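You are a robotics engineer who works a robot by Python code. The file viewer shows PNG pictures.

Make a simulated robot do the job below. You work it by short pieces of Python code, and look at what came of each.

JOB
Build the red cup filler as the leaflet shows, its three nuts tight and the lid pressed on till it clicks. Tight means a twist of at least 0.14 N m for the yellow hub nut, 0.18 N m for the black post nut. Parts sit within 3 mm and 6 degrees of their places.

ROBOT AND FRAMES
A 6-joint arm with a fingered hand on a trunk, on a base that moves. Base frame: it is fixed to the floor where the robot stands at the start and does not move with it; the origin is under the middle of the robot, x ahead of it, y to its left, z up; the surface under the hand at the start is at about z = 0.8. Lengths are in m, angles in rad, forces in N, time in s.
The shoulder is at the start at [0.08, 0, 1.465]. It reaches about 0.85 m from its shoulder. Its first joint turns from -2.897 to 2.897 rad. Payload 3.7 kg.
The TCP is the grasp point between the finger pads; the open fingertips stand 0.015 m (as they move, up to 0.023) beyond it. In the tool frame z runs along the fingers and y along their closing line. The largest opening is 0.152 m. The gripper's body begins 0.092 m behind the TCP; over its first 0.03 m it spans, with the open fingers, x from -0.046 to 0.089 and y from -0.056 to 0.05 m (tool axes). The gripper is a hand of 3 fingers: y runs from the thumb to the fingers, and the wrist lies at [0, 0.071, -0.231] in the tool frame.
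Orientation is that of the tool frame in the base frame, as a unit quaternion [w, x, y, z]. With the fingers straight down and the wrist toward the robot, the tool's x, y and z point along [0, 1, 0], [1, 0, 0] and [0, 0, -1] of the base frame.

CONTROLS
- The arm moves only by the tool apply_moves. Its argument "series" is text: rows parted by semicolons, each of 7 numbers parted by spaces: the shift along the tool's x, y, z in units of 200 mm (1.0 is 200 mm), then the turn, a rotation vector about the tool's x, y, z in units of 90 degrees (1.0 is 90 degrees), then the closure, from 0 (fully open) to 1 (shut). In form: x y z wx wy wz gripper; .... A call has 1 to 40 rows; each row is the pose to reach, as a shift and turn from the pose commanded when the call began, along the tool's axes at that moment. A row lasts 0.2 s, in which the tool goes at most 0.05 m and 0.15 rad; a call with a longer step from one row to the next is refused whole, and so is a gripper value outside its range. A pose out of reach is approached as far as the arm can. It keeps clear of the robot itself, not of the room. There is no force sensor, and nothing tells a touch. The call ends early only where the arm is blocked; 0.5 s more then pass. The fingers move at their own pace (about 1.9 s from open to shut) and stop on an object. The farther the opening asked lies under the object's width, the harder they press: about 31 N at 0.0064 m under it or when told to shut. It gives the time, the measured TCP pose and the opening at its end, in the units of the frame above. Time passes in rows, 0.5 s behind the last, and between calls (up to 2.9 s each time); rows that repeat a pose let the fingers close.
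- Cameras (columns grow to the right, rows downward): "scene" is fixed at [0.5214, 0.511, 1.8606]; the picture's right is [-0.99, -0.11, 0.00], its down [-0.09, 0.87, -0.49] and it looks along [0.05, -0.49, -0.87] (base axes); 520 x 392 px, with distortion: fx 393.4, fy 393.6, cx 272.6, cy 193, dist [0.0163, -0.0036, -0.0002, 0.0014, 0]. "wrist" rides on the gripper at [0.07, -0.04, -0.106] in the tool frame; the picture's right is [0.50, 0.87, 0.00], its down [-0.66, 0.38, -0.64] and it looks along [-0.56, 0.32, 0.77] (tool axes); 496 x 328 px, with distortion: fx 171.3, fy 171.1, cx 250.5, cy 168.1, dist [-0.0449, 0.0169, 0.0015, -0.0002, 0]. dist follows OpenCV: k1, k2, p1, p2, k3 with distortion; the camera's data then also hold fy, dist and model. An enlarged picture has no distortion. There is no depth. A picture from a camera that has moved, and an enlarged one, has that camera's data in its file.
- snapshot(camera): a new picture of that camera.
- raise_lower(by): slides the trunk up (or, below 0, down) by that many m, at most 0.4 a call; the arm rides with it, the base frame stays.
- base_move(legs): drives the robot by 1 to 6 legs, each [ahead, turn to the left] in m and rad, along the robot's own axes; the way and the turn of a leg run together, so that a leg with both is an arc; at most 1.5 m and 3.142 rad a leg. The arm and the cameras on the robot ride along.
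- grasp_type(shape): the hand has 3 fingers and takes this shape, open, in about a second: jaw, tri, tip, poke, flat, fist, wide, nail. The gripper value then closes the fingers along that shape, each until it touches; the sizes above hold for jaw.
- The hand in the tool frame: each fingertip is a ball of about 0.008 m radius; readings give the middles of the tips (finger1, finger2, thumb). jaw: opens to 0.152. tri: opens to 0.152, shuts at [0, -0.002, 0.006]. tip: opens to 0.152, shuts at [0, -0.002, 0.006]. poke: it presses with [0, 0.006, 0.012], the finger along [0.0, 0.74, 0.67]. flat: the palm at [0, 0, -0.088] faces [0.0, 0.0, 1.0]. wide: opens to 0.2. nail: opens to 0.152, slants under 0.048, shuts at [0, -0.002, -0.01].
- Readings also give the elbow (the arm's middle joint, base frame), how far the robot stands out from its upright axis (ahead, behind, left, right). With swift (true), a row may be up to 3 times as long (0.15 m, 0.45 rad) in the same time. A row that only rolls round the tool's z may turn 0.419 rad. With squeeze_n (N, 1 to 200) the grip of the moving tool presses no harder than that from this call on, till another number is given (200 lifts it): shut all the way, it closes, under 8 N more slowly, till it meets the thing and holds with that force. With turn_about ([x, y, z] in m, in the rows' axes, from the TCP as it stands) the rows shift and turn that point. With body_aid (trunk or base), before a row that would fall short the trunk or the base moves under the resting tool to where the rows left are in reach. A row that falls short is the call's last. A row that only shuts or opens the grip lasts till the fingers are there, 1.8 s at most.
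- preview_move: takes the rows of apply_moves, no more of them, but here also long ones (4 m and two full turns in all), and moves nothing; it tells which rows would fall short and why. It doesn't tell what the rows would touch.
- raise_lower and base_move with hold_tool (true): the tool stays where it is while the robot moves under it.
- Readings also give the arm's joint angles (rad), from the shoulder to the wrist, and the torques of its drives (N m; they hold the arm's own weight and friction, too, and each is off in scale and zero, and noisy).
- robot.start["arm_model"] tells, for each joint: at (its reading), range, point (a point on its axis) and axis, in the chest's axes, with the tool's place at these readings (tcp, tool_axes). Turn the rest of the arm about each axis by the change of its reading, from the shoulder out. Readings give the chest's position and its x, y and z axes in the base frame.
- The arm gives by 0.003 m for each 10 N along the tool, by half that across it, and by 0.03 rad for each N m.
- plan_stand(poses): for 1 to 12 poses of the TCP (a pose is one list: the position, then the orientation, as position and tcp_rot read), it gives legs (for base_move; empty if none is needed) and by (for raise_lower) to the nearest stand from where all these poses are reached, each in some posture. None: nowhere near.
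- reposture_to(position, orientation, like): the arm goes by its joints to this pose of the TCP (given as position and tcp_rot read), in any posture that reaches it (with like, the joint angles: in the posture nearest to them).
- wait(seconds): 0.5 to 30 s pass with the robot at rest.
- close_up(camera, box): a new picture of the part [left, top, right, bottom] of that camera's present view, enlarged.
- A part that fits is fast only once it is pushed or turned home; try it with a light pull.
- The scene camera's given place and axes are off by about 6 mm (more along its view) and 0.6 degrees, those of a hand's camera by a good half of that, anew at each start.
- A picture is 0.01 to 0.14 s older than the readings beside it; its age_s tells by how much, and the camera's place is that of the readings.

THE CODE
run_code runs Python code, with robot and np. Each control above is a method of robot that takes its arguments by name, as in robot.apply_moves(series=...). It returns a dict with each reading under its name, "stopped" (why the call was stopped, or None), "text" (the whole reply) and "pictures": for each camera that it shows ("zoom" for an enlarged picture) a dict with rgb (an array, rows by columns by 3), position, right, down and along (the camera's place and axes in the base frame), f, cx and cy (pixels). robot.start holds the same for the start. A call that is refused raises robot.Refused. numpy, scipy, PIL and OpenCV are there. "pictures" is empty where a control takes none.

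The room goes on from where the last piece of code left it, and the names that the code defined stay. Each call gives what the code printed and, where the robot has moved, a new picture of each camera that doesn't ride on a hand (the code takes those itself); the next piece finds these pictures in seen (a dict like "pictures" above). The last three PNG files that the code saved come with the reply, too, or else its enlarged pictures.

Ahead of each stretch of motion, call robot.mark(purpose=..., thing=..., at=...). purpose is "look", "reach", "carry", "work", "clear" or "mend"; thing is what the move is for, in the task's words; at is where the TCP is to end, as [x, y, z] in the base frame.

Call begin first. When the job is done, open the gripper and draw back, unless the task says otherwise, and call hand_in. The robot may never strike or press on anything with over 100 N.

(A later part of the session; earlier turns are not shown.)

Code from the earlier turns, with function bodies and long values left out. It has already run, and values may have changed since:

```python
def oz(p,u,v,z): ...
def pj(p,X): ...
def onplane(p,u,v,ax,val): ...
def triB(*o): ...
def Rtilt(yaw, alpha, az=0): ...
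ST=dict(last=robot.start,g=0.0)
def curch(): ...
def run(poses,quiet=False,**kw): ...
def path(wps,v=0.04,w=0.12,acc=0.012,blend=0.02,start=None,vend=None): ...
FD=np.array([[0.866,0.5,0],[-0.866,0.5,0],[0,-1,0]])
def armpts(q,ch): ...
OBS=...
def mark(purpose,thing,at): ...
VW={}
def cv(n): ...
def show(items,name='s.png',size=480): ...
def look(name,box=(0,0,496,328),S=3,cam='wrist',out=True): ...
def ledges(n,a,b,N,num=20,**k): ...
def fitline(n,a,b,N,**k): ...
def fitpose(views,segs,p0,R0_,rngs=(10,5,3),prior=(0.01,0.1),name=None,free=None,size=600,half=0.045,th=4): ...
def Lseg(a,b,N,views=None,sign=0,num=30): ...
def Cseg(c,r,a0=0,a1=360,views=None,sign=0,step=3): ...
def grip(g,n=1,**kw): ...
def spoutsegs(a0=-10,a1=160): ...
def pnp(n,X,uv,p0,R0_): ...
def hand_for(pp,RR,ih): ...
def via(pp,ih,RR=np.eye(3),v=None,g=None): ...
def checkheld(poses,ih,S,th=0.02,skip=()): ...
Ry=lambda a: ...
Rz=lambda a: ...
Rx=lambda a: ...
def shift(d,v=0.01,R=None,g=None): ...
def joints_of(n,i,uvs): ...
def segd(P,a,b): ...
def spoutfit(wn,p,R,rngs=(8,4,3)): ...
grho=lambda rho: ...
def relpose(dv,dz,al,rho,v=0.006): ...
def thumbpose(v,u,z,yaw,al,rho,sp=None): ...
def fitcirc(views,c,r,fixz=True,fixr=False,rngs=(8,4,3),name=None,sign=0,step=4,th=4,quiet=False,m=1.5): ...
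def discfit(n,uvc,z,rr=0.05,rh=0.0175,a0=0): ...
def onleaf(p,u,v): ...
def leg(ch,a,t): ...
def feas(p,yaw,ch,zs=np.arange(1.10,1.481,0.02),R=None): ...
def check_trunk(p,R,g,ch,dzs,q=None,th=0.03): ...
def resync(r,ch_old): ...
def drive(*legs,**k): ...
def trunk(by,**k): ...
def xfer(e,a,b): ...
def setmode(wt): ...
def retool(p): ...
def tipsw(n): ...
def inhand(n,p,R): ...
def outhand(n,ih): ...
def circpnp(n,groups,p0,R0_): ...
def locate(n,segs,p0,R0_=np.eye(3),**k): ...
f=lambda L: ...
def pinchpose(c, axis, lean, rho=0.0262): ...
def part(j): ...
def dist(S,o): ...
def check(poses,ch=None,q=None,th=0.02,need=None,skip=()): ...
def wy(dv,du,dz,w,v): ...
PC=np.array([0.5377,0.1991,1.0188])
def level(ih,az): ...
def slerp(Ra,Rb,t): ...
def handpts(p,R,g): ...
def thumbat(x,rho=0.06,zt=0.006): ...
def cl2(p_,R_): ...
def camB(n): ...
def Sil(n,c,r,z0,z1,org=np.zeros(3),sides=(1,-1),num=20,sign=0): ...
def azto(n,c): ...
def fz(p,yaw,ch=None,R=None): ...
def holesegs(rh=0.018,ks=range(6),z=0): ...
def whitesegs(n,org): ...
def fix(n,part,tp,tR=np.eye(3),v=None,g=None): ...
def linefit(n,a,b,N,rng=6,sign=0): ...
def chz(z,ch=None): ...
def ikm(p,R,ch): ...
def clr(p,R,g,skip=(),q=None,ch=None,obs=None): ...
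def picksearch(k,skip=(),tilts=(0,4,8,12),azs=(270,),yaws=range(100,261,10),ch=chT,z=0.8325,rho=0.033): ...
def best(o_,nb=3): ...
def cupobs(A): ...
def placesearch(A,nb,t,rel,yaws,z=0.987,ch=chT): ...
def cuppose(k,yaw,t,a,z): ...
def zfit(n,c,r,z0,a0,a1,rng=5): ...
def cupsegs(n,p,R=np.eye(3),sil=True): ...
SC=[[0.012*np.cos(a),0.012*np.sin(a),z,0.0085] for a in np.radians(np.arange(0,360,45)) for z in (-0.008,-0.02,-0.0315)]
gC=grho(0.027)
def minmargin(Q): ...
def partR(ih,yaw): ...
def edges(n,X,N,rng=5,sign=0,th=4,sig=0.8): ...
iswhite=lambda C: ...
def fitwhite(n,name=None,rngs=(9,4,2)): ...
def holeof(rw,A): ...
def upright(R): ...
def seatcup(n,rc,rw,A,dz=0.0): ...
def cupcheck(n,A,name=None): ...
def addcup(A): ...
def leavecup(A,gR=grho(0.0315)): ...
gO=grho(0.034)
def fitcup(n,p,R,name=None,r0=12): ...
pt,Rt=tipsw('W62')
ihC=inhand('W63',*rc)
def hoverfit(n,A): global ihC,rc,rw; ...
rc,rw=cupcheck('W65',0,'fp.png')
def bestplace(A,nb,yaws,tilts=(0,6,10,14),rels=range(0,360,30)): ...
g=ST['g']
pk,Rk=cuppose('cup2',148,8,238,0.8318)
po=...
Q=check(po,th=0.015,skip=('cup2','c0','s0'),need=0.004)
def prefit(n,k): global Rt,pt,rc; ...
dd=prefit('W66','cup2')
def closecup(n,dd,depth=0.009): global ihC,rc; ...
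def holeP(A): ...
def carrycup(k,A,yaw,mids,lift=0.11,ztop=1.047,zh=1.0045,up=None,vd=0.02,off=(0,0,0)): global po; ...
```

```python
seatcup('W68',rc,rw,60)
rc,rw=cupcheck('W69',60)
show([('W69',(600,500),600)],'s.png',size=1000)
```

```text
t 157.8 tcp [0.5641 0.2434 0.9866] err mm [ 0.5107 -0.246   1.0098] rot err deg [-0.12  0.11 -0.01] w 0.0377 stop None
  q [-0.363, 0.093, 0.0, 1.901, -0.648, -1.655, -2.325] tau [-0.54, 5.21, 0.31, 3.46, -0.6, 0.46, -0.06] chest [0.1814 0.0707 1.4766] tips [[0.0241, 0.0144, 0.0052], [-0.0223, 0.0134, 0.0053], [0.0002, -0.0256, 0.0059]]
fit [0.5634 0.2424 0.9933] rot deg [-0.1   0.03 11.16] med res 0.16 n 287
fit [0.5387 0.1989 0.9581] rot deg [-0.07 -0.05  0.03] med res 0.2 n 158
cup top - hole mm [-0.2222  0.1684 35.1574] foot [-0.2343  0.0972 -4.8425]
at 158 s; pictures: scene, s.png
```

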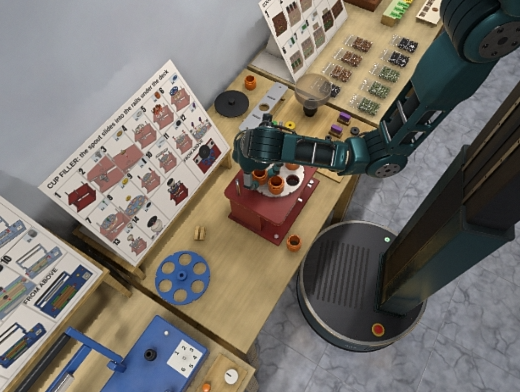

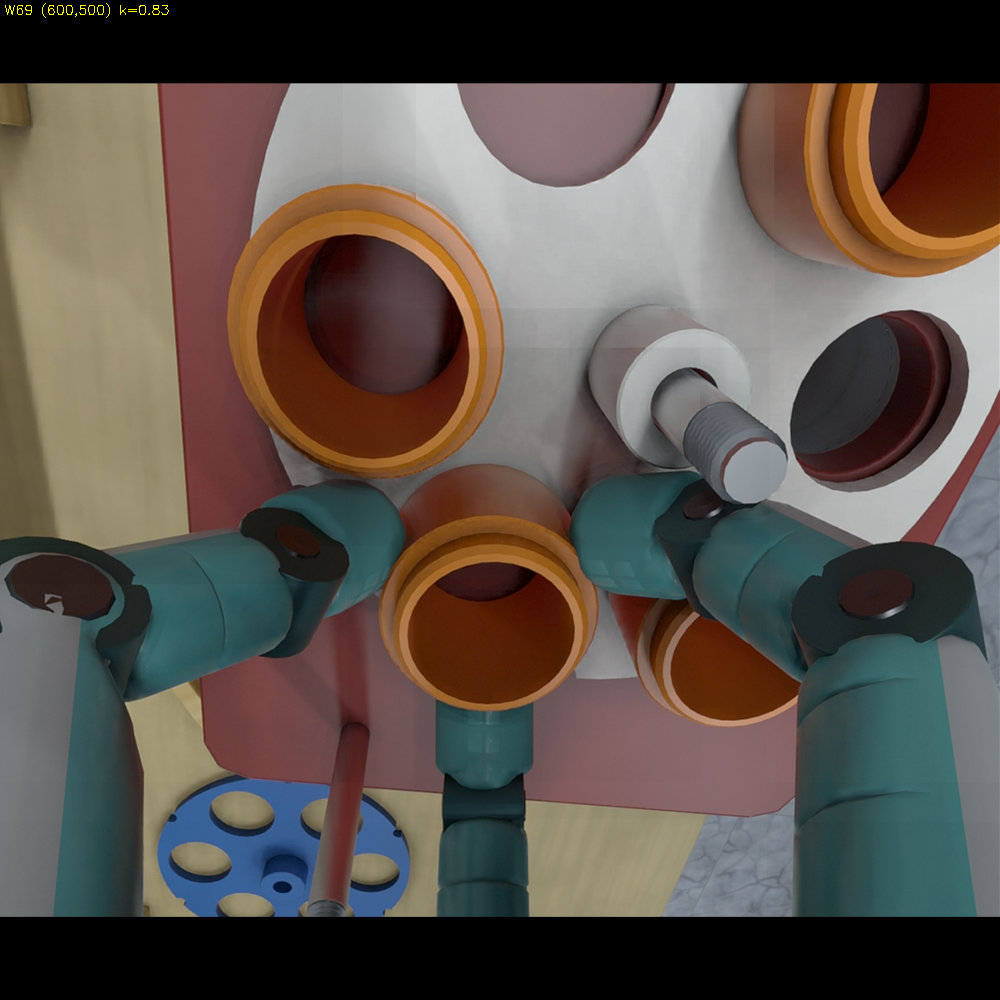

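```python
leavecup(60,grho(0.0312))
g=ST['g']
def tryc1(yaw,t,az,back,mid):
    global po,pk,Rk
    pk,Rk=cuppose('cup1',yaw,t,az,0.831)
    po=path([(ST['p']+[0,0,0.056],None,g,0.014),(np.array([0.53,0.32,1.04]),slerp(ST['R'],Rk,0.1),gO,0.045),(np.array(mid),slerp(ST['R'],Rk,0.3),gO,0.045),(pk+[-0.012-back,0.03,0.085],slerp(ST['R'],Rk,0.7),gO,0.04),(pk+[-0.005,0.002,0.026],Rk,gO,0.025),(pk,Rk,gO,0.009)],v=0.045,blend=0.012)
    Q=check(po,th=0.012,skip=('cup1','c60','s60','table')); print(yaw,t,az,minmargin(Q))
for yaw,t,az in [(150,12,0),(140,12,0),(130,12,0),(150,13,345)]:
    tryc1(yaw,t,az,0.01,[0.44,0.385,0.975])
```

```text
t 159.0 tcp [0.564  0.2434 0.9869] err mm [ 0.4199 -0.2881  1.3098] rot err deg [-0.12  0.11 -0.01] w 0.0455 stop None
  q [-0.363, 0.093, 0.0, 1.901, -0.649, -1.655, -2.327] tau [0.07, 6.21, 0.03, 3.39, -0.56, 0.33, -0.09] chest [0.1813 0.0708 1.4766] tips [[0.0269, 0.017, 0.0061], [-0.0266, 0.0145, 0.0062], [0.0005, -0.0316, 0.006]]
rows 19 ik err 2e-05 limit margin 0.092 max step 0.16 end q [-1.05 -0.11  0.    1.47 -0.86 -1.6  -1.13]
  near: {'deck': (-3.4, 13, 'fing'), 'postL': (9.2, 6, 'fing'), 'postC': (2.2, 0, 'fing'), 'whub': (3.7, 0, 'fing'), 'c120': (3.2, 0, 'fing'), 's120': (4.9, 0, 'fing'), 'c0': (2.4, 0, 'fing'), 's0': (4.8, 0, 'fing')}
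150 12 0 0.09227113761253336
rows 19 ik err 2e-05 limit margin 0.065 max step 0.17 end q [-1.03 -0.08  0.    1.44 -0.81 -1.69 -1.01]
  near: {'deck': (1.0, 13, 'fing'), 'postL': (9.5, 6, 'fing'), 'postC': (2.2, 0, 'fing'), 'whub': (3.7, 0, 'fing'), 'c120': (3.2, 0, 'fing'), 's120': (4.9, 0, 'fing'), 'c0': (2.4, 0, 'fing'), 's0': (4.8, 0, 'fing')}
140 12 0 0.06531715943217753
rows 19 ik err 2e-05 limit margin 0.016 max step 0.19 end q [-1.01 -0.05  0.    1.42 -0.75 -1.77 -0.89]
  near: {'deck': (4.0, 11, 'fing'), 'postL': (9.8, 6, 'fing'), 'postC': (2.2, 0, 'fing'), 'whub': (3.7, 0, 'fing'), 'c120': (3.2, 0, 'fing'), 's120': (4.9, 0, 'fing'), 'c0': (2.4, 0, 'fing'), 's0': (4.8, 0, 'fing')}
130 12 0 0.015734332957194175
rows 19 ik err 2e-05 limit margin 0.085 max step 0.16 end q [-1.07 -0.07  0.    1.41 -0.87 -1.65 -1.15]
  near: {'deck': (-2.7, 13, 'fing'), 'postL': (9.3, 6, 'fing'), 'postC': (2.2, 0, 'fing'), 'whub': (3.7, 0, 'fing'), 'c120': (3.2, 0, 'fing'), 's120': (4.9, 0, 'fing'), 'c0': (2.4, 0, 'fing'), 's0': (4.8, 0, 'fing')}
150 13 345 0.08535147001604426
at 159 s; pictures: scene
```

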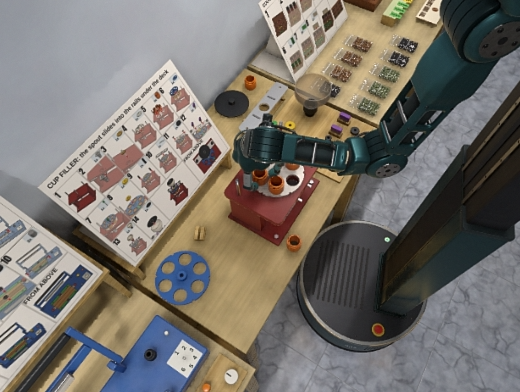

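```python
def tryc1(yaw,t,az,b1,gO_):
    global po,pk,Rk
    pk,Rk=cuppose('cup1',yaw,t,az,0.831)
    po=path([(ST['p']+[0,0,0.06],None,g,0.014),(np.array([0.525,0.32,1.045]),slerp(ST['R'],Rk,0.1),gO_,0.045),(np.array([0.44,0.40,0.975]),slerp(ST['R'],Rk,0.3),gO_,0.045),(pk+[-0.02,0.06,0.06],slerp(ST['R'],Rk,0.85),gO_,0.04),(pk+[-b1,0.004,0.037],Rk,gO_,0.025),(pk+[-0.005,0,0.02],Rk,gO_,0.012),(pk,Rk,gO_,0.009)],v=0.045,blend=0.008)
    dense=[(a[0]*(1-s)+b[0]*s,slerp(a[1],b[1],s),b[2]) for a,b in zip(po[:-1],po[1:]) for s in (0.33,0.66,1)]
    Q=check(dense,th=0.012,skip=('c60','s60','table','postC','whub','c120','s120','c0','s0')); print(yaw,t,az,minmargin(Q),len(po))
OBS['cup1']=('c',OBS['cup1'][1],0.02,0.8,0.835); OBS['cup1s']=('c',OBS['cup1'][1],0.0175,0.8,0.84)
for yaw,t,az,b1 in [(150,12,0,0.016),(140,12,0,0.014),(145,13,0,0.015)]:
    tryc1(yaw,t,az,b1,grho(0.035))
```

```text
rows 60 ik err 2e-05 limit margin 0.084 max step 0.06 end q [-1.05 -0.11  0.    1.47 -0.86 -1.6  -1.13]
  near: {'deck': (2.0, 41, 'fing'), 'cup1': (5.3, 57, 'fing'), 'cup1s': (6.6, 54, 'fing')}
150 12 0 0.08387384531644293 21
rows 57 ik err 2e-05 limit margin 0.066 max step 0.07 end q [-1.03 -0.08  0.    1.44 -0.81 -1.69 -1.01]
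  near: {'deck': (5.3, 37, 'fing'), 'cup1': (5.4, 54, 'fing'), 'cup1s': (6.9, 52, 'fing')}
140 12 0 0.06605837288734073 20
rows 57 ik err 2e-05 limit margin 0.079 max step 0.07 end q [-1.06 -0.1   0.    1.45 -0.85 -1.65 -1.05]
  near: {'deck': (4.4, 37, 'fing'), 'cup1': (5.3, 54, 'fing'), 'cup1s': (6.7, 52, 'fing')}
145 13 0 0.07935419912209207 20
at 159 s; pictures: none, as the robot has not moved
```

```python
tryc1(140,13,0,0.015,grho(0.035))
mark('reach','orange cup',pk)
run(po)
dd=prefit('W70','cup1')
```

```text
rows 57 ik err 2e-05 limit margin 0.067 max step 0.07 end q [-1.05 -0.08  0.    1.44 -0.82 -1.69 -0.99]
  near: {'deck': (6.4, 36, 'fing'), 'cup1': (5.4, 54, 'fing'), 'cup1s': (6.9, 52, 'fing')}
140 13 0 0.06732232367174351 20
t 163.5 tcp [0.4169 0.2997 0.8322] err mm [0.5537 0.0211 1.341 ] rot err deg [0.   0.14 0.06] w 0.0532 stop None
  q [-1.042, -0.086, 0.0, 1.447, -0.819, -1.696, -0.998] tau [-0.44, 3.16, -0.13, 2.75, -0.7, -0.36, -0.15] chest [0.1813 0.0711 1.4766] tips [[0.0304, 0.0178, 0.006], [-0.0307, 0.0181, 0.0059], [-0.0001, -0.0351, 0.0062]]
fit [0.4187 0.3015 0.839 ] rot deg [ 0.27 -0.04  0.01] med res 0.21 n 222
tip centre - cup top mm [ -0.8829  -2.3829 -12.1824] tips below top [17.8134 11.1021  7.6317]
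at 163 s; pictures: scene, fp.png
```

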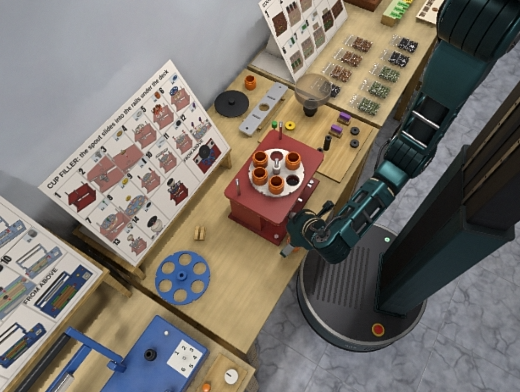

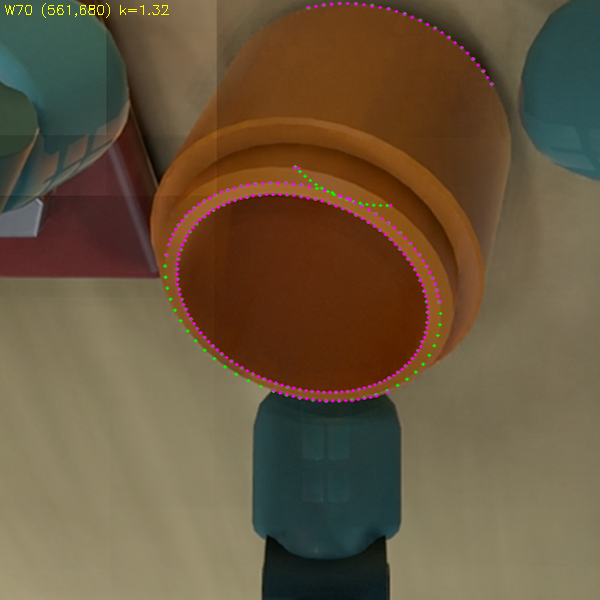

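```python
def fitcup(n,p,R,name=None,r0=12):
    def sg_(p,R):
        d=R.T@(camB(n)-p);az=np.degrees(np.arctan2(d[1],d[0]))
        sg=[Cseg([0,0,0],0.015,sign=1),Cseg([0,0,-0.0347],0.0204,az-40,az+40,step=3)]
        X,N,_,_=Cseg([0,0,-0.0402],0.015,az+180-32,az+180+32,step=2)
        hit=X+(d-X)*((0-X[:,2])/(d[2]-X[:,2]))[:,None];ok=np.linalg.norm(hit[:,:2],axis=1)<0.014
        if ok.sum()>8: sg.insert(1,(X[ok],N[ok],None,0))
        return sg+[Cseg([0,0,0],0.0165,sign=-1)]
    import io,contextlib
    with contextlib.redirect_stdout(io.StringIO()):
        p,R=fitpose([n],sg_(p,R)[:1],p,R,rngs=(r0,5,3),prior=(0.002,0.01))
        p,R=fitpose([n],sg_(p,R)[:2],p,R,rngs=(8,4),prior=(0.002,0.03))
    return fitpose([n],sg_(p,R),p,R,rngs=(3,2,2),prior=(0.002,0.03),name=name,half=0.035,size=600)
closecup('W71',dd)
OBS.pop('cup1');OBS.pop('cup1s')
RR=partR(ihC,160);hv=via(np.r_[holeP(180),1.008]+[0,0.0003,0],ihC,RR);p0_=ST['p'].copy();Ra=ST['R']
po=path([(p0_+[-0.003,0,0.012],None,1.0,0.012),(p0_+[-0.015,0.012,0.035],None,1.0,0.025),(p0_+[-0.018,0.06,0.07],slerp(Ra,hv[1],0.3),1.0,0.04),(np.array([0.44,0.39,0.98]),slerp(Ra,hv[1],0.9),1.0,0.045),(np.array([0.478,0.31,1.036]),hv[1],1.0,0.04),(hv[0]+[0,0,0.036],hv[1],1.0,0.035),(hv[0],hv[1],1.0,0.011)],v=0.045,blend=0.012)
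def densify(po,k=3):
    P=[(ST['p'],ST['R'],ST['g'])]+list(po)
    return [(a[0]*(1-s)+b[0]*s,slerp(a[1],b[1],s),a[2]*(1-s)+b[2]*s) for a,b in zip(P[:-1],P[1:]) for s in np.arange(1,k+1)/k]
Q=check([(a,b,gC) for a,b,_ in densify(po)],th=0.012,skip=('table',));checkheld(densify(po),ihC,SC,th=0.012,skip=('table',));print(minmargin(Q),len(po))
```

```text
t 165.2 tcp [0.4177 0.3004 0.8308] err mm [ 0.6288 -1.1928  1.3093] rot err deg [0.   0.14 0.06] w 0.037 stop None
  q [-1.04, -0.077, 0.0, 1.429, -0.819, -1.689, -0.995] tau [0.19, 3.35, 0.53, 2.68, -0.66, -0.31, -0.09] chest [0.1812 0.0708 1.4766] tips [[0.024, 0.0142, 0.0057], [-0.0223, 0.0118, 0.0048], [-0.0002, -0.0243, 0.0056]]
fit [0.4177 0.3013 0.8395] rot deg [ 0.27 -2.37 -0.1 ] med res 0.19 n 224
[-0.002  -0.0012 -0.0089]
rows 51 ik err 0.0 limit margin 0.131 max step 0.07 end q [-0.43 -0.36  0.    2.33 -0.68 -1.44 -2.12]
  near: {'deck': (3.8, 12, 'fing'), 'postC': (5.6, 50, 'fing'), 'whub': (7.1, 50, 'fing'), 'c240': (5.9, 50, 'fing'), 's240': (6.2, 50, 'fing'), 'c120': (4.2, 50, 'fing'), 's120': (5.5, 50, 'fing')}
  held near: {'white': (np.float64(9.5), 50), 'c240': (np.float64(10.0), 47), 'c120': (np.float64(9.3), 50), 's120': (np.float64(10.9), 34)}
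0.13070218007366208 17
at 165 s; pictures: scene, fp.png
```

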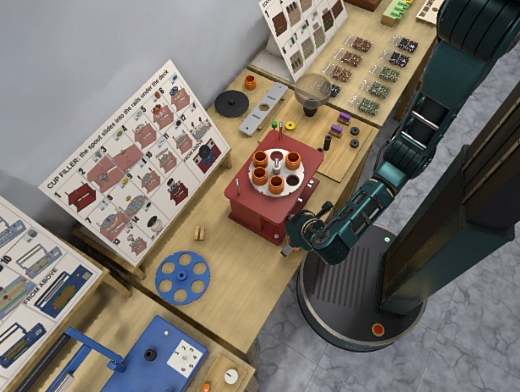

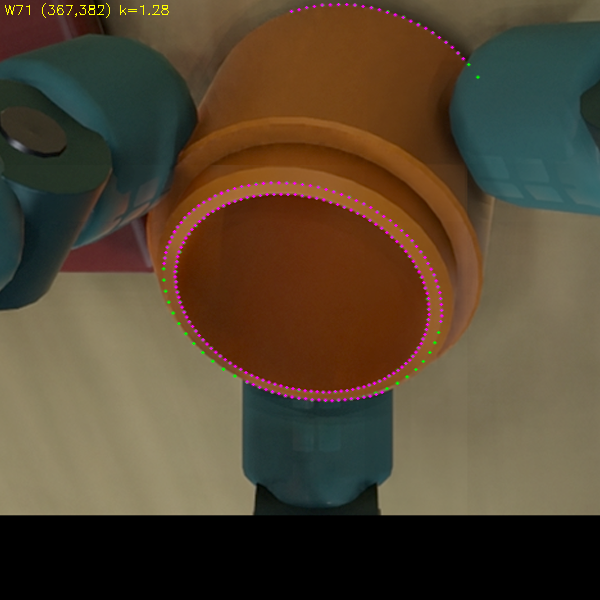

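```python
po=path([(p0_+[-0.004,0,0.012],None,1.0,0.012),(p0_+[-0.019,0.014,0.033],None,1.0,0.025),(p0_+[-0.022,0.064,0.065],slerp(Ra,hv[1],0.25),1.0,0.04),(np.array([0.438,0.395,0.98]),slerp(Ra,hv[1],0.9),1.0,0.045),(np.array([0.478,0.31,1.037]),hv[1],1.0,0.04),(hv[0]+[0,0,0.037],hv[1],1.0,0.035),(hv[0],hv[1],1.0,0.011)],v=0.045,blend=0.012)
Q=check([(a,b,gC) for a,b,_ in densify(po)],th=0.012,skip=('table',),need=0.003);checkheld(densify(po),ihC,SC,th=0.012,skip=('table',));print(minmargin(Q),len(po))
mark('carry','orange cup',po[-1][0]-[0,0,0.014])
run(po)
hoverfit('W72',180)
```

```text
rows 51 ik err 0.0 limit margin 0.128 max step 0.08 end q [-0.43 -0.36  0.    2.33 -0.68 -1.44 -2.12]
  near: {'deck': (8.9, 12, 'fing'), 'postC': (5.6, 50, 'fing'), 'whub': (7.1, 50, 'fing'), 'c240': (5.9, 50, 'fing'), 's240': (6.2, 50, 'fing'), 'c120': (4.2, 50, 'fing'), 's120': (5.5, 50, 'fing')}
  held near: {'white': (np.float64(9.5), 50), 'c240': (np.float64(10.0), 47), 'c120': (np.float64(9.3), 50), 's120': (np.float64(11.8), 49)}
0.1276110132593682 17
t 169.0 tcp [0.4892 0.1985 1.0019] err mm [ 1.6577 -0.5268  3.0889] rot err deg [-0.2   0.06  0.1 ] w 0.037 stop None
  q [-0.428, -0.351, 0.0, 2.334, -0.674, -1.445, -2.126] tau [-0.77, 0.42, 0.3, 3.3, -0.57, 0.58, -0.04] chest [0.1812 0.0708 1.4766] tips [[0.024, 0.0142, 0.0057], [-0.0223, 0.0118, 0.0048], [-0.0002, -0.0243, 0.0056]]
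fit [0.4892 0.1992 1.0101] rot deg [ 0.1   0.03 20.54] med res 0.19 n 247
[-0.002  -0.0012 -0.0088] [-0.002  -0.0012 -0.0089]
fit [0.5384 0.1994 0.9593] rot deg [-0.04  0.18  0.14] med res 0.18 n 156
hole [0.4884 0.1993 0.9594] foot [0.4892 0.1993 0.9701] tilt 0.1
at 169 s; pictures: scene, W72.png, fp.png
```

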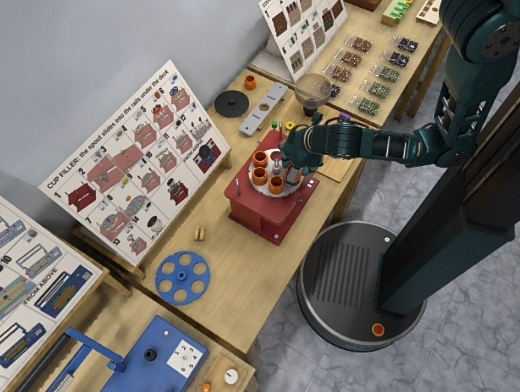

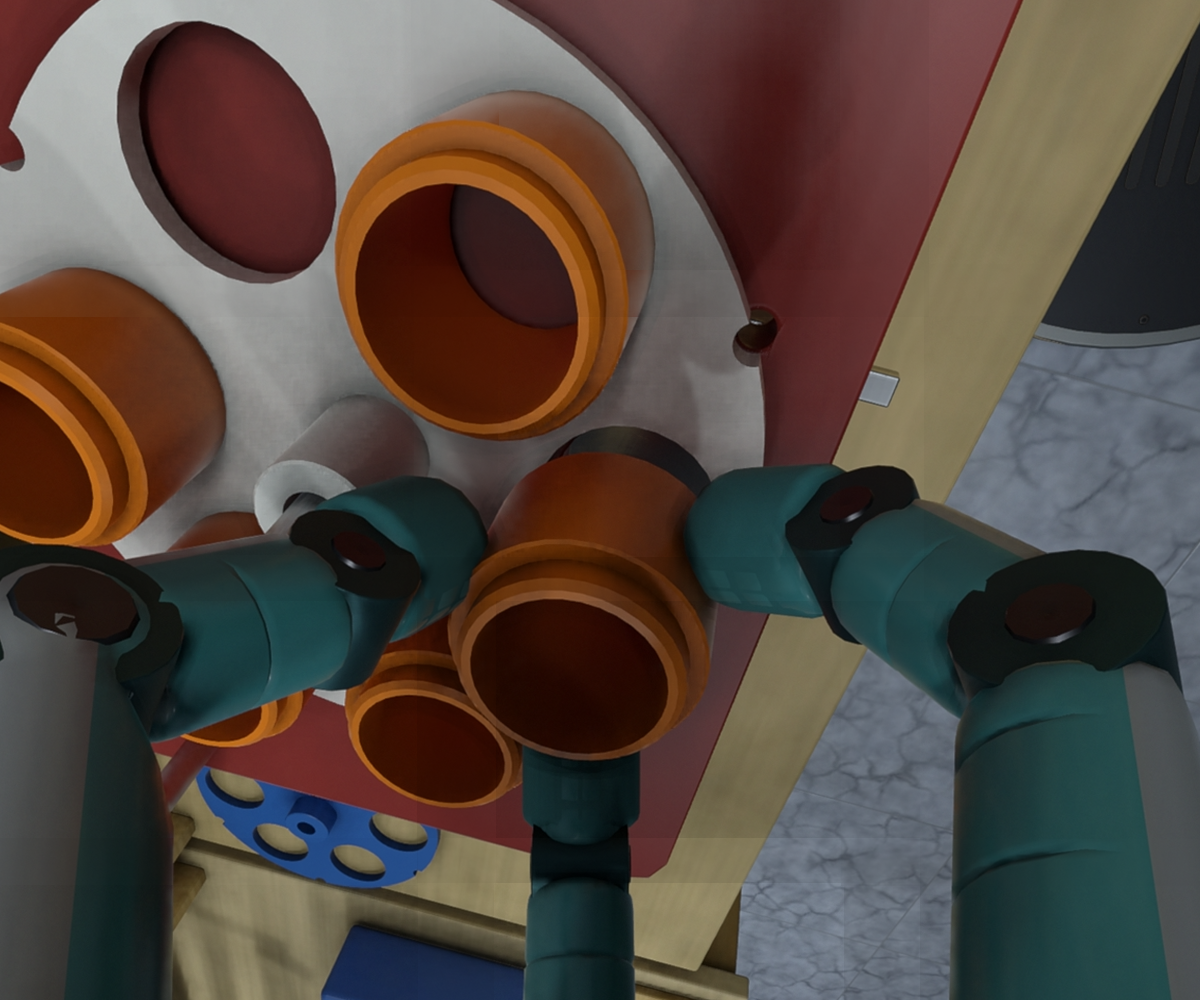

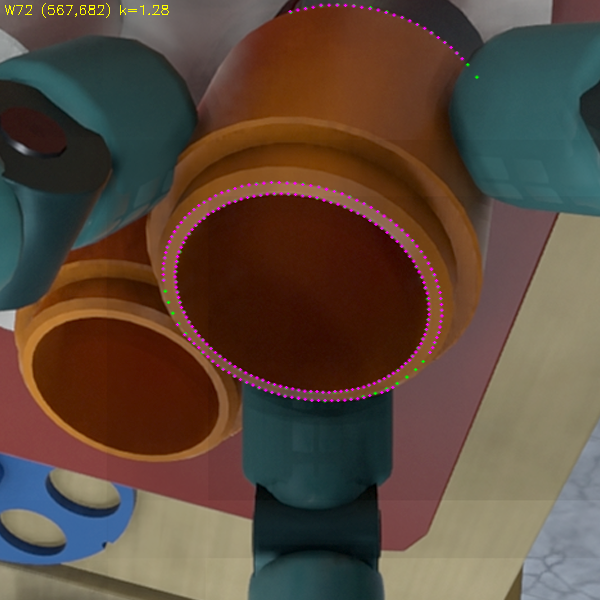

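```python
seatcup('W72',rc,rw,180)
rc,rw=cupcheck('W73',180,'fp.png')
OBS['cup6']=('c',np.array([0.8472,-0.1421]),0.02,0.8,0.84)
for t in (0,5,10):
    for yaw in (110,125,140,155):
        R=Rtilt(yaw,t,338);p=np.r_[OBS['cup6'][1],0.834]
        o_=feas(p,yaw,curch(),zs=np.arange(1.14,1.46,0.02),R=R)
        if o_:
            z=o_[-1][0];q,m=ikm(p,R,chz(z));S=np.r_[handpts(p,R,gO),armpts(q,chz(z))]
            print(t,yaw,o_[-1],q.round(2),sorted([(round(float(dist(S,o).min())*1000),k) for k,o in OBS.items() if k not in('cup6','table')])[:3])
        else: print(t,yaw,None)
```

```text
t 170.3 tcp [0.4884 0.1994 0.9853] err mm [1.6962 0.4034 2.1893] rot err deg [-0.18  0.02  0.09] w 0.037 stop None
  q [-0.428, -0.367, 0.0, 2.283, -0.682, -1.395, -2.084] tau [0.36, 0.37, -0.19, 3.69, -0.51, 0.64, -0.04] chest [0.1812 0.0708 1.4766] tips [[0.024, 0.0142, 0.0057], [-0.0223, 0.0118, 0.0048], [-0.0002, -0.0243, 0.0056]]
fit [0.4887 0.1995 0.9942] rot deg [ 0.07 -0.27 20.43] med res 0.2 n 248
fit [0.5387 0.2    0.9591] rot deg [-0.05  0.02  0.92] med res 0.22 n 117
cup top - hole mm [-0.0115  0.336  35.1442] foot [ 0.1625  0.418  -4.8553]
0 110 (1.2, 0.3) [ 0.61  1.2   0.    0.34 -0.6  -1.15 -2.07] [(29, 'wall'), (58, 'postR'), (95, 'tray')]
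0 125 (1.24, 0.41) [ 0.63  1.08  0.    0.44 -0.48 -0.99 -2.34] [(28, 'wall'), (65, 'postR'), (94, 'tray')]
0 140 (1.26, 0.33) [ 0.66  1.02  0.    0.5  -0.29 -0.88 -2.68] [(22, 'wall'), (71, 'postR'), (97, 'tray')]
0 155 None
5 110 (1.26, 0.36) [ 0.6   1.06  0.    0.39 -0.66 -1.01 -1.95] [(33, 'wall'), (68, 'postR'), (93, 'tray')]
5 125 (1.28, 0.5) [ 0.63  0.96  0.    0.53 -0.53 -0.89 -2.27] [(37, 'wall'), (65, 'postR'), (92, 'tray')]
5 140 (1.3, 0.39) [ 0.65  0.92  0.    0.54 -0.34 -0.74 -2.61] [(26, 'wall'), (75, 'postR'), (95, 'tray')]
5 155 None
10 110 (1.3, 0.38) [ 0.6   0.97  0.    0.42 -0.74 -0.9  -1.83] [(37, 'wall'), (66, 'postR'), (90, 'tray')]
10 125 (1.32, 0.45) [ 0.62  0.9   0.    0.49 -0.64 -0.72 -2.11] [(41, 'wall'), (67, 'postR'), (90, 'tray')]
10 140 (1.34, 0.39) [ 0.65  0.89  0.    0.42 -0.48 -0.52 -2.44] [(30, 'wall'), (80, 'postR'), (93, 'tray')]
10 155 None
at 170 s; pictures: scene, fp.png
```

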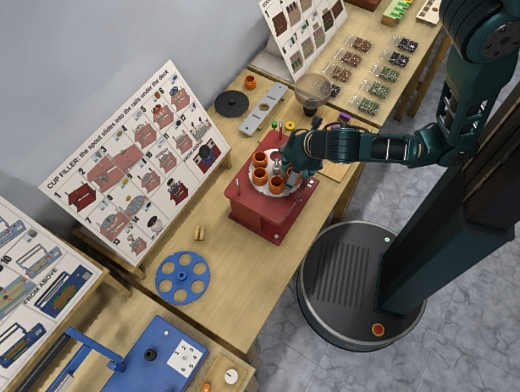

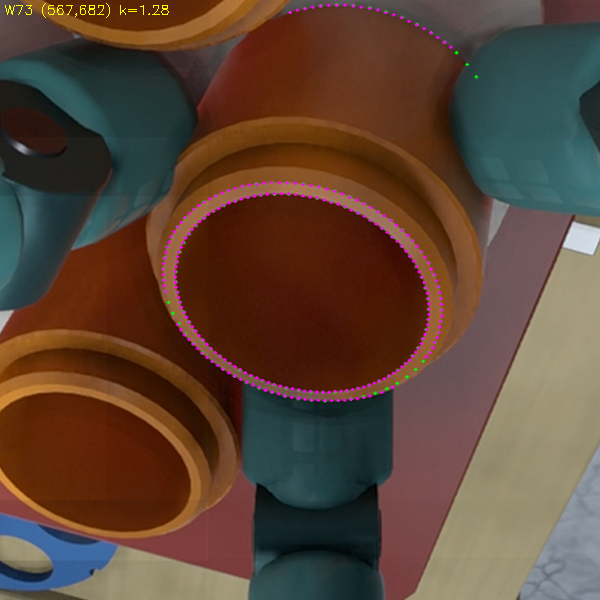

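```python
look('S74',(200,0,380,140),S=6,cam='scene')
c_=cv('S74')
print(pj(c_,np.array([[0.8472,-0.1421,0.84],[0.855,-0.036,0.83]])))
lf=OBS['leaf'];print([ (lf[1]+lf[2]@(np.array([0,s1,s2])*lf[3])).round(3) for s1 in (-1,1) for s2 in (-1,1)])
```

```text
[[298.8095 473.2467]
 [186.4445 599.1042]]
[array([0.714, 0.17 , 0.903]), array([0.864, 0.17 , 1.164]), array([0.714, 0.59 , 0.903]), array([0.864, 0.59 , 1.164])]
at 170 s; pictures: S74.png
```

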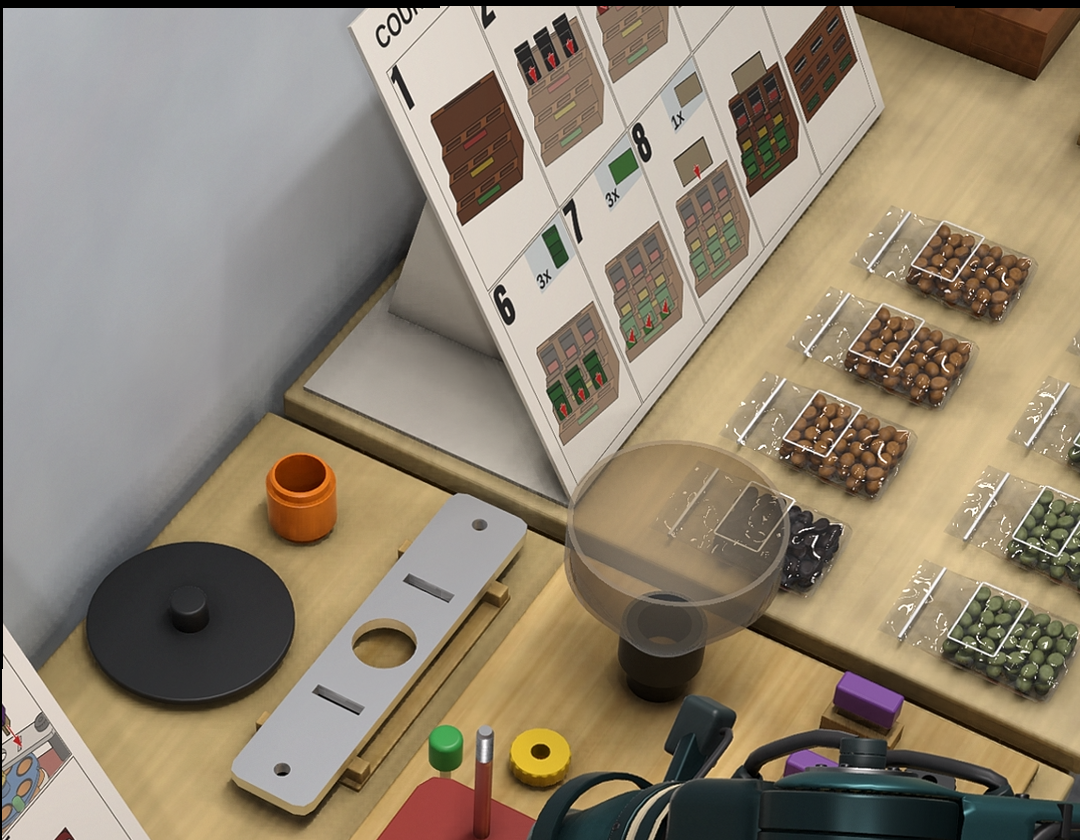

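```python
for z in (0.81,0.82,0.83,0.84):
    b=oz(c_,572,497,z); b2=oz(c_,884,108,z); t_=onplane(c_,349,27,1,b[1]); print(z,b.round(3),b2.round(3),t_.round(3),'table corner',oz(c_,285,398,z).round(3),oz(c_,1075,770,z).round(3))
print('bench corner',oz(c_,272,412,0.8005).round(3))
print([(k,VW[k]['tool'][0].round(2)) for k in VW if VW[k]['cam']=='wrist' and VW[k]['tool'][0][1]<0.1])
```

```text
0.81 [ 0.716 -0.235  0.81 ] [ 0.711 -0.646  0.81 ] [ 0.865 -0.235  1.064] table corner [ 0.905 -0.214  0.81 ] [ 0.378 -0.204  0.81 ]
0.82 [ 0.712 -0.226  0.82 ] [ 0.706 -0.633  0.82 ] [ 0.859 -0.226  1.072] table corner [ 0.899 -0.206  0.82 ] [ 0.377 -0.196  0.82 ]
0.83 [ 0.707 -0.218  0.83 ] [ 0.702 -0.621  0.83 ] [ 0.853 -0.218  1.079] table corner [ 0.893 -0.197  0.83 ] [ 0.376 -0.187  0.83 ]
0.84 [ 0.703 -0.209  0.84 ] [ 0.698 -0.608  0.84 ] [ 0.847 -0.209  1.087] table corner [ 0.887 -0.188  0.84 ] [ 0.375 -0.179  0.84 ]
bench corner [ 0.911 -0.208  0.8  ]
[('W0', array([ 0.47, -0.24,  0.99])), ('W1', array([0.52, 0.  , 0.93])), ('W2', array([0.54, 0.  , 0.87])), ('W3', array([0.54, 0.  , 0.87])), ('W4', array([0.54, 0.  , 0.89]))]
at 170 s; pictures: none, as the robot has not moved
```

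```python
lf=OBS['leaf']
OBS['leaf2']=('r',np.array([0.787,-0.435,0.945]),lf[2],np.array([0.006,0.21,0.15]))
OBS['prop2']=('b',[0.72,-0.62,0.81],[0.90,-0.27,1.0])
OBS['table2']=('b',[0.375,-1.0,0.76],[0.91,-0.205,0.822])
OBS['lid']=('c',np.array([0.855,-0.036]),0.06,0.8,0.815);OBS['knob']=('c',np.array([0.855,-0.036]),0.011,0.8,0.832)
OBS['bridge']=('b',[0.722,-0.196,0.8],[0.775,0.05,0.822])
OBS['wall']=('b',[0.915,-1,0],[1.2,1.4,2])
ob={k:OBS[k] for k in ('postC','postL','postR','white','whub')}; ob.update(cupobs(240)); ob.update(cupobs(0))
for t in (0,6,10):
  for yaw in (80,90,100,110):
    for az in ((338,0,310) if t else (0,)):
        R=Rtilt(yaw,t,az);hi=((FD*0.027)@R.T)[:,2].max();p=np.r_[OBS['cup6'][1],0.831-hi]-R[:,2]*0.0055
        o_=feas(p,yaw,curch(),zs=np.arange(1.10,1.40,0.02),R=R)
        if not o_: print(t,yaw,az,None);continue
        z=o_[-1][0];q,m=ikm(p,R,chz(z))
        b=min(clr(p+[0,0,h_],R,gO,skip=('cup6','table'),q=q,ch=chz(z+h_)) for h_ in (0,0.03,0.06,0.09,0.12,0.15,0.2))
        pl=[]
        for y2 in (157,159,161):
            R2=Rz(y2-yaw)@R;p2=np.r_[holeP(300),0.9845-hi]-R2[:,2]*0.0055
            pl.append(round(1000*float(min(clr(p2+[0,0,h_],R2,grho(rho),obs=ob) for h_ in (0,0.015,0.03) for rho in (0.027,0.03))[0]),1))
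        print(t,yaw,az,o_[-1],round(b[0]*1000,1),b[1:],pl)
```

```text
0 80 0 None
0 90 0 None
0 100 0 (1.14, 0.33) 12.1 ('wall', 'fing') [0.2, 0.2, -0.8]
0 110 0 (1.2, 0.33) 0.8 ('leaf2', 'cam') [0.2, 0.2, -0.8]
6 80 338 (1.14, 0.34) 7.5 ('wall', 'fing') [0.2, -1.1, -2.8]
6 80 0 (1.14, 0.32) 8.0 ('wall', 'fing') [0.4, -0.1, -1.7]
6 80 310 (1.1, 0.29) 5.8 ('wall', 'fing') [-0.3, -1.9, -3.5]
6 90 338 (1.2, 0.38) 11.7 ('wall', 'fing') [0.1, -1.5, -3.1]
6 90 0 (1.2, 0.37) 12.2 ('wall', 'fing') [0.3, -0.6, -2.2]
6 90 310 (1.18, 0.35) 10.0 ('wall', 'fing') [-0.4, -1.9, -3.6]
6 100 338 (1.24, 0.39) 17.3 ('wall', 'fing') [-0.1, -1.7, -3.4]
6 100 0 (1.24, 0.38) 15.4 ('leaf2', 'fing') [0.2, -1.1, -2.7]
6 100 310 (1.22, 0.41) 15.6 ('wall', 'fing') [-0.5, -2.0, -3.6]
6 110 338 (1.26, 0.48) 6.7 ('leaf2', 'cam') [-0.3, -1.9, -3.5]
6 110 0 (1.26, 0.48) 2.3 ('leaf2', 'cam') [0.1, -1.4, -3.0]
6 110 310 (1.26, 0.32) 11.2 ('leaf2', 'cam') [-0.6, -1.8, -3.5]
10 80 338 (1.22, 0.27) 11.2 ('wall', 'fing') [-1.1, -2.6, -4.1]
10 80 0 (1.22, 0.28) 12.1 ('wall', 'fing') [0.3, -0.7, -2.2]
10 80 310 (1.18, 0.33) 8.3 ('wall', 'fing') [-2.6, -4.0, -5.5]
10 90 338 (1.24, 0.47) 15.3 ('wall', 'fing') [-1.7, -3.3, -4.8]
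10 90 0 (1.24, 0.48) 13.9 ('leaf2', 'fing') [-0.1, -1.6, -3.1]
10 90 310 (1.22, 0.39) 12.4 ('wall', 'fing') [-3.2, -4.8, -6.4]
10 100 338 (1.28, 0.37) 17.7 ('bridge', 'fing') [-2.1, -3.7, -5.3]
10 100 0 (1.28, 0.38) 15.1 ('leaf2', 'fing') [-0.9, -2.5, -4.0]
10 100 310 (1.26, 0.28) 17.8 ('lid', 'fing') [-3.0, -4.8, -6.5]
10 110 338 (1.3, 0.4) 11.9 ('leaf2', 'cam') [-2.7, -4.2, -5.6]
10 110 0 (1.3, 0.42) 5.2 ('leaf2', 'cam') [-1.6, -3.1, -4.7]
10 110 310 (1.28, 0.39) 12.5 ('lid', 'fing') [-2.7, -4.0, -5.8]
at 170 s; pictures: none, as the robot has not moved
```

```python
leavecup(180,grho(0.0312))
g=ST['g'];gO=grho(0.034)
Rk=Rtilt(100,6,0);hi=((FD*0.027)@Rk.T)[:,2].max();pk=np.r_[OBS['cup6'][1],0.8305-hi]-Rk[:,2]*0.0055
zt=1.22;dzT=curch()[0][2]-zt
ph_=pk+[-0.003,0,0.03+dzT]
po=path([(ST['p']+[0,0,0.056],None,g,0.014),(np.array([0.60,0.12,1.075]),slerp(ST['R'],Rk,0.25),gO,0.048),(ph_,Rk,gO,0.048)],v=0.048,w=0.13,blend=0.014)
Q=check(densify(po),th=0.015,skip=('c180','s180'),need=0.001); print(minmargin(Q),len(po))
check_trunk(ph_,Rk,gO,curch(),-np.linspace(0,dzT,14),q=Q[-1])
mark('reach','orange cup',pk)
run(po)
look('W75',S=3)
```

```text
t 171.5 tcp [0.4884 0.1994 0.9855] err mm [1.6962 0.4034 2.3893] rot err deg [-0.18  0.02  0.09] w 0.0447 stop None
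  q [-0.428, -0.367, 0.0, 2.285, -0.681, -1.395, -2.084] tau [-0.02, 1.09, 0.02, 3.14, -0.53, 0.46, -0.05] chest [0.1812 0.0708 1.4766] tips [[0.0262, 0.0155, 0.0058], [-0.027, 0.0156, 0.0059], [-0.0004, -0.0312, 0.0058]]
rows 54 ik err 1e-05 limit margin 0.106 max step 0.09 end q [ 0.61  1.04  0.    0.73 -0.6  -1.35 -2.  ]
  near: {'deck': (14.9, 0, 'fing'), 'postC': (4.4, 0, 'fing'), 'white': (6.8, 0, 'fing'), 'whub': (1.2, 0, 'fing'), 'c240': (2.0, 0, 'fing'), 's240': (3.6, 0, 'fing'), 'c120': (2.8, 1, 'fing'), 's120': (5.3, 3, 'fing')}
0.10633748568816159 18
  trunk: {'wall': (np.float64(0.0208), np.float64(-0.0), 'fing'), 'leaf2': (np.float64(0.0148), np.float64(-0.118), 'fing'), 'cup6': (np.float64(0.0136), np.float64(-0.257), 'fing')}
t 175.6 tcp [ 0.8461 -0.1426  1.1227] err mm [ 2.4874 -0.5326  2.292 ] rot err deg [ 0.11 -0.09 -0.  ] w 0.0508 stop None
  q [0.607, 1.049, 0.0, 0.705, -0.599, -1.344, -1.99] tau [-0.64, 14.11, 0.34, 3.45, -0.47, 0.32, -0.05] chest [0.1814 0.0706 1.4766] tips [[0.0285, 0.0167, 0.0054], [-0.0298, 0.0164, 0.0058], [0.0, -0.0337, 0.006]]
at 176 s; pictures: scene, W75.png
```

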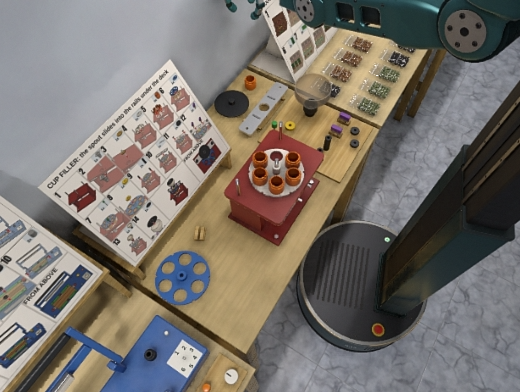

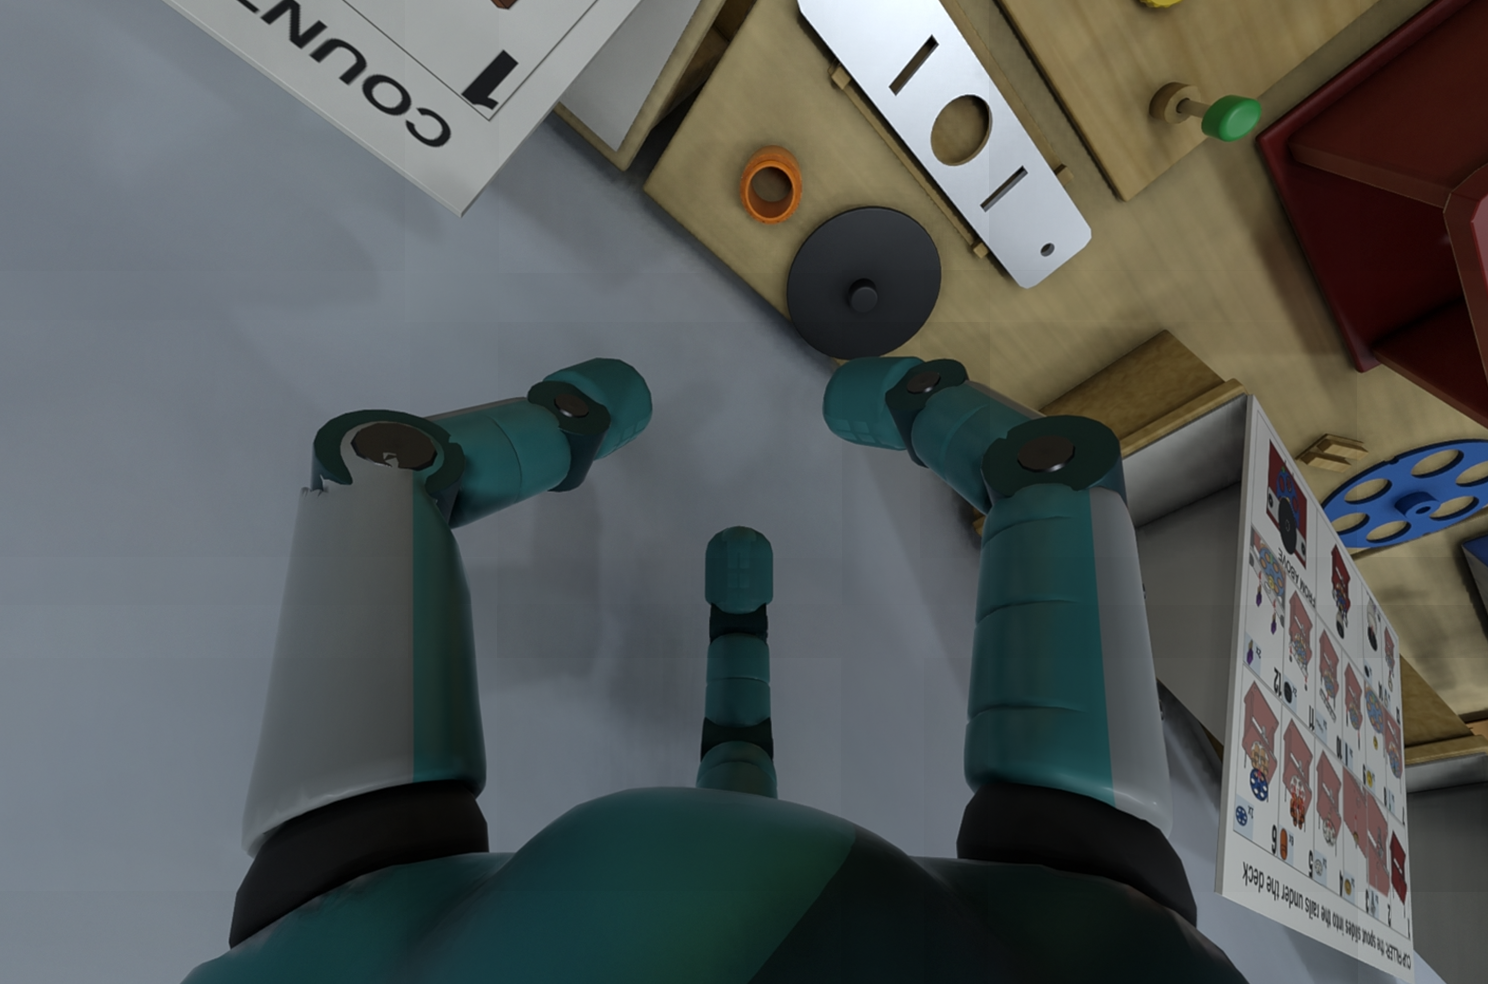

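```python
c75=cv('W75')
print('leaf corner',triB((c75,463,213),(cv('S74'),352,27)))
print('table2 corner',triB((c75,624,166),(cv('S74'),285,398)))
print('bench corner',triB((c75,644,187),(cv('S74'),272,412)))
look('W75b',(235,0,435,130),S=6)
r6=fitcirc(['W75b','S74'],[0.8472,-0.1421,0.84],0.015,fixz=False,rngs=(5,3),sign=1,name='fp.png')
print(fitcirc(['W75b'],[0.8472,-0.1421,0.84],0.015,rngs=(5,3),sign=1))
print(tipsw('W75')[0])
```

```text
leaf corner (array([ 0.8642, -0.2358,  1.0644]), [1.0, 1.0])
table2 corner (array([ 0.9145, -0.2283,  0.7935]), [0.6, 0.6])
bench corner (array([ 0.9136, -0.2104,  0.7978]), [0.6, 0.6])
circ [ 0.8482 -0.1434  0.8387] dia 29.84 res 0.27 n 180
circ [ 0.848  -0.1436  0.84  ] dia 29.76 res 0.09 n 90
(array([ 0.848 , -0.1436,  0.84  ]), np.float64(0.014878158906049646))
[ 0.8456 -0.1432  1.122 ]
at 176 s; pictures: W75b.png, fp.png
```

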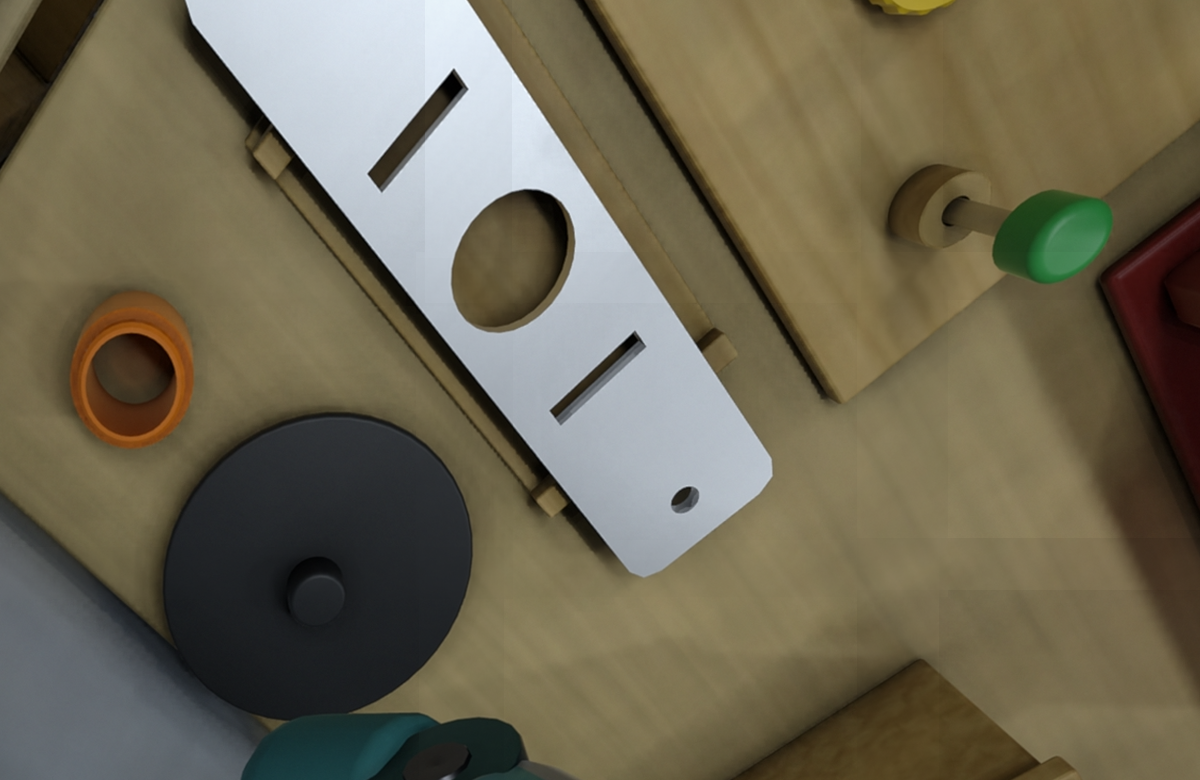

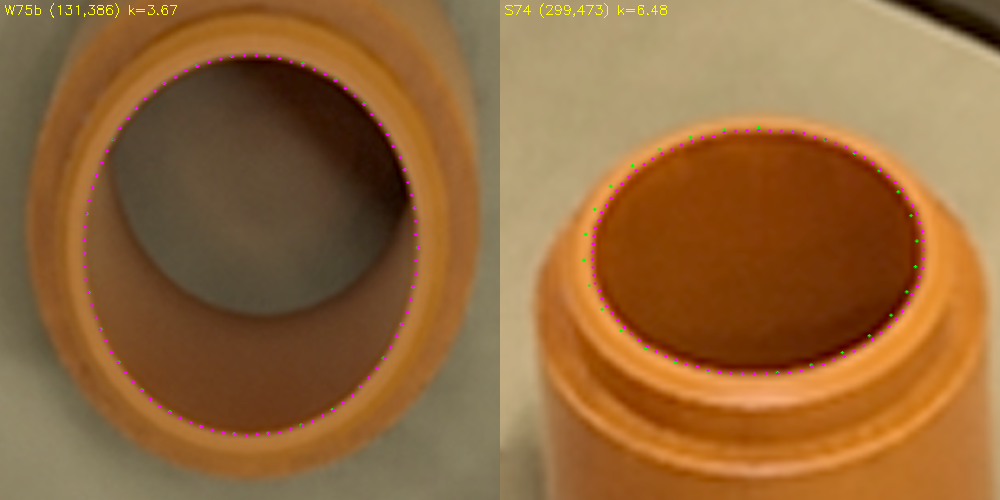

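```python
OBS['leaf2']=('r',np.array([0.789,-0.445,0.935]),lf[2],np.array([0.006,0.21,0.15]))
OBS['table2']=('b',[0.375,-1.0,0.76],[0.915,-0.225,0.805])
OBS['cup6']=('c',np.array([0.848,-0.1434]),0.02,0.8,0.84)
trunk(zt-curch()[0][2])
look('W76',S=3)
rc=fitcup('W76',np.r_[OBS['cup6'][1],0.84],np.eye(3),r0=8); pt,Rt=tipsw('W76'); print(pt)
print(((pt+Rt@[0,0,0.0055])-rc[0])*1000)
```

```text
t 179.6 tcp [ 0.8451 -0.1421  0.8674] err mm [ 1.4741 -0.01    0.792 ] rot err deg [-0.01 -0.13  0.22] w 0.0508 stop None
  q [0.607, 1.045, 0.0, 0.709, -0.6, -1.342, -1.99] tau [0.34, 14.19, 0.05, 3.03, -0.51, 0.41, -0.13] chest [0.1802 0.0711 1.2228] tips [[0.0298, 0.0172, 0.0052], [-0.0298, 0.0164, 0.0058], [0.0, -0.0337, 0.006]]
fit [ 0.8483 -0.1436  0.8389] rot deg [-0.04 -0.33  0.07] med res 0.14 n 195
[ 0.8452 -0.1432  0.8663]
[-2.5076  0.4209 21.9558]
at 180 s; pictures: scene, W76.png
```

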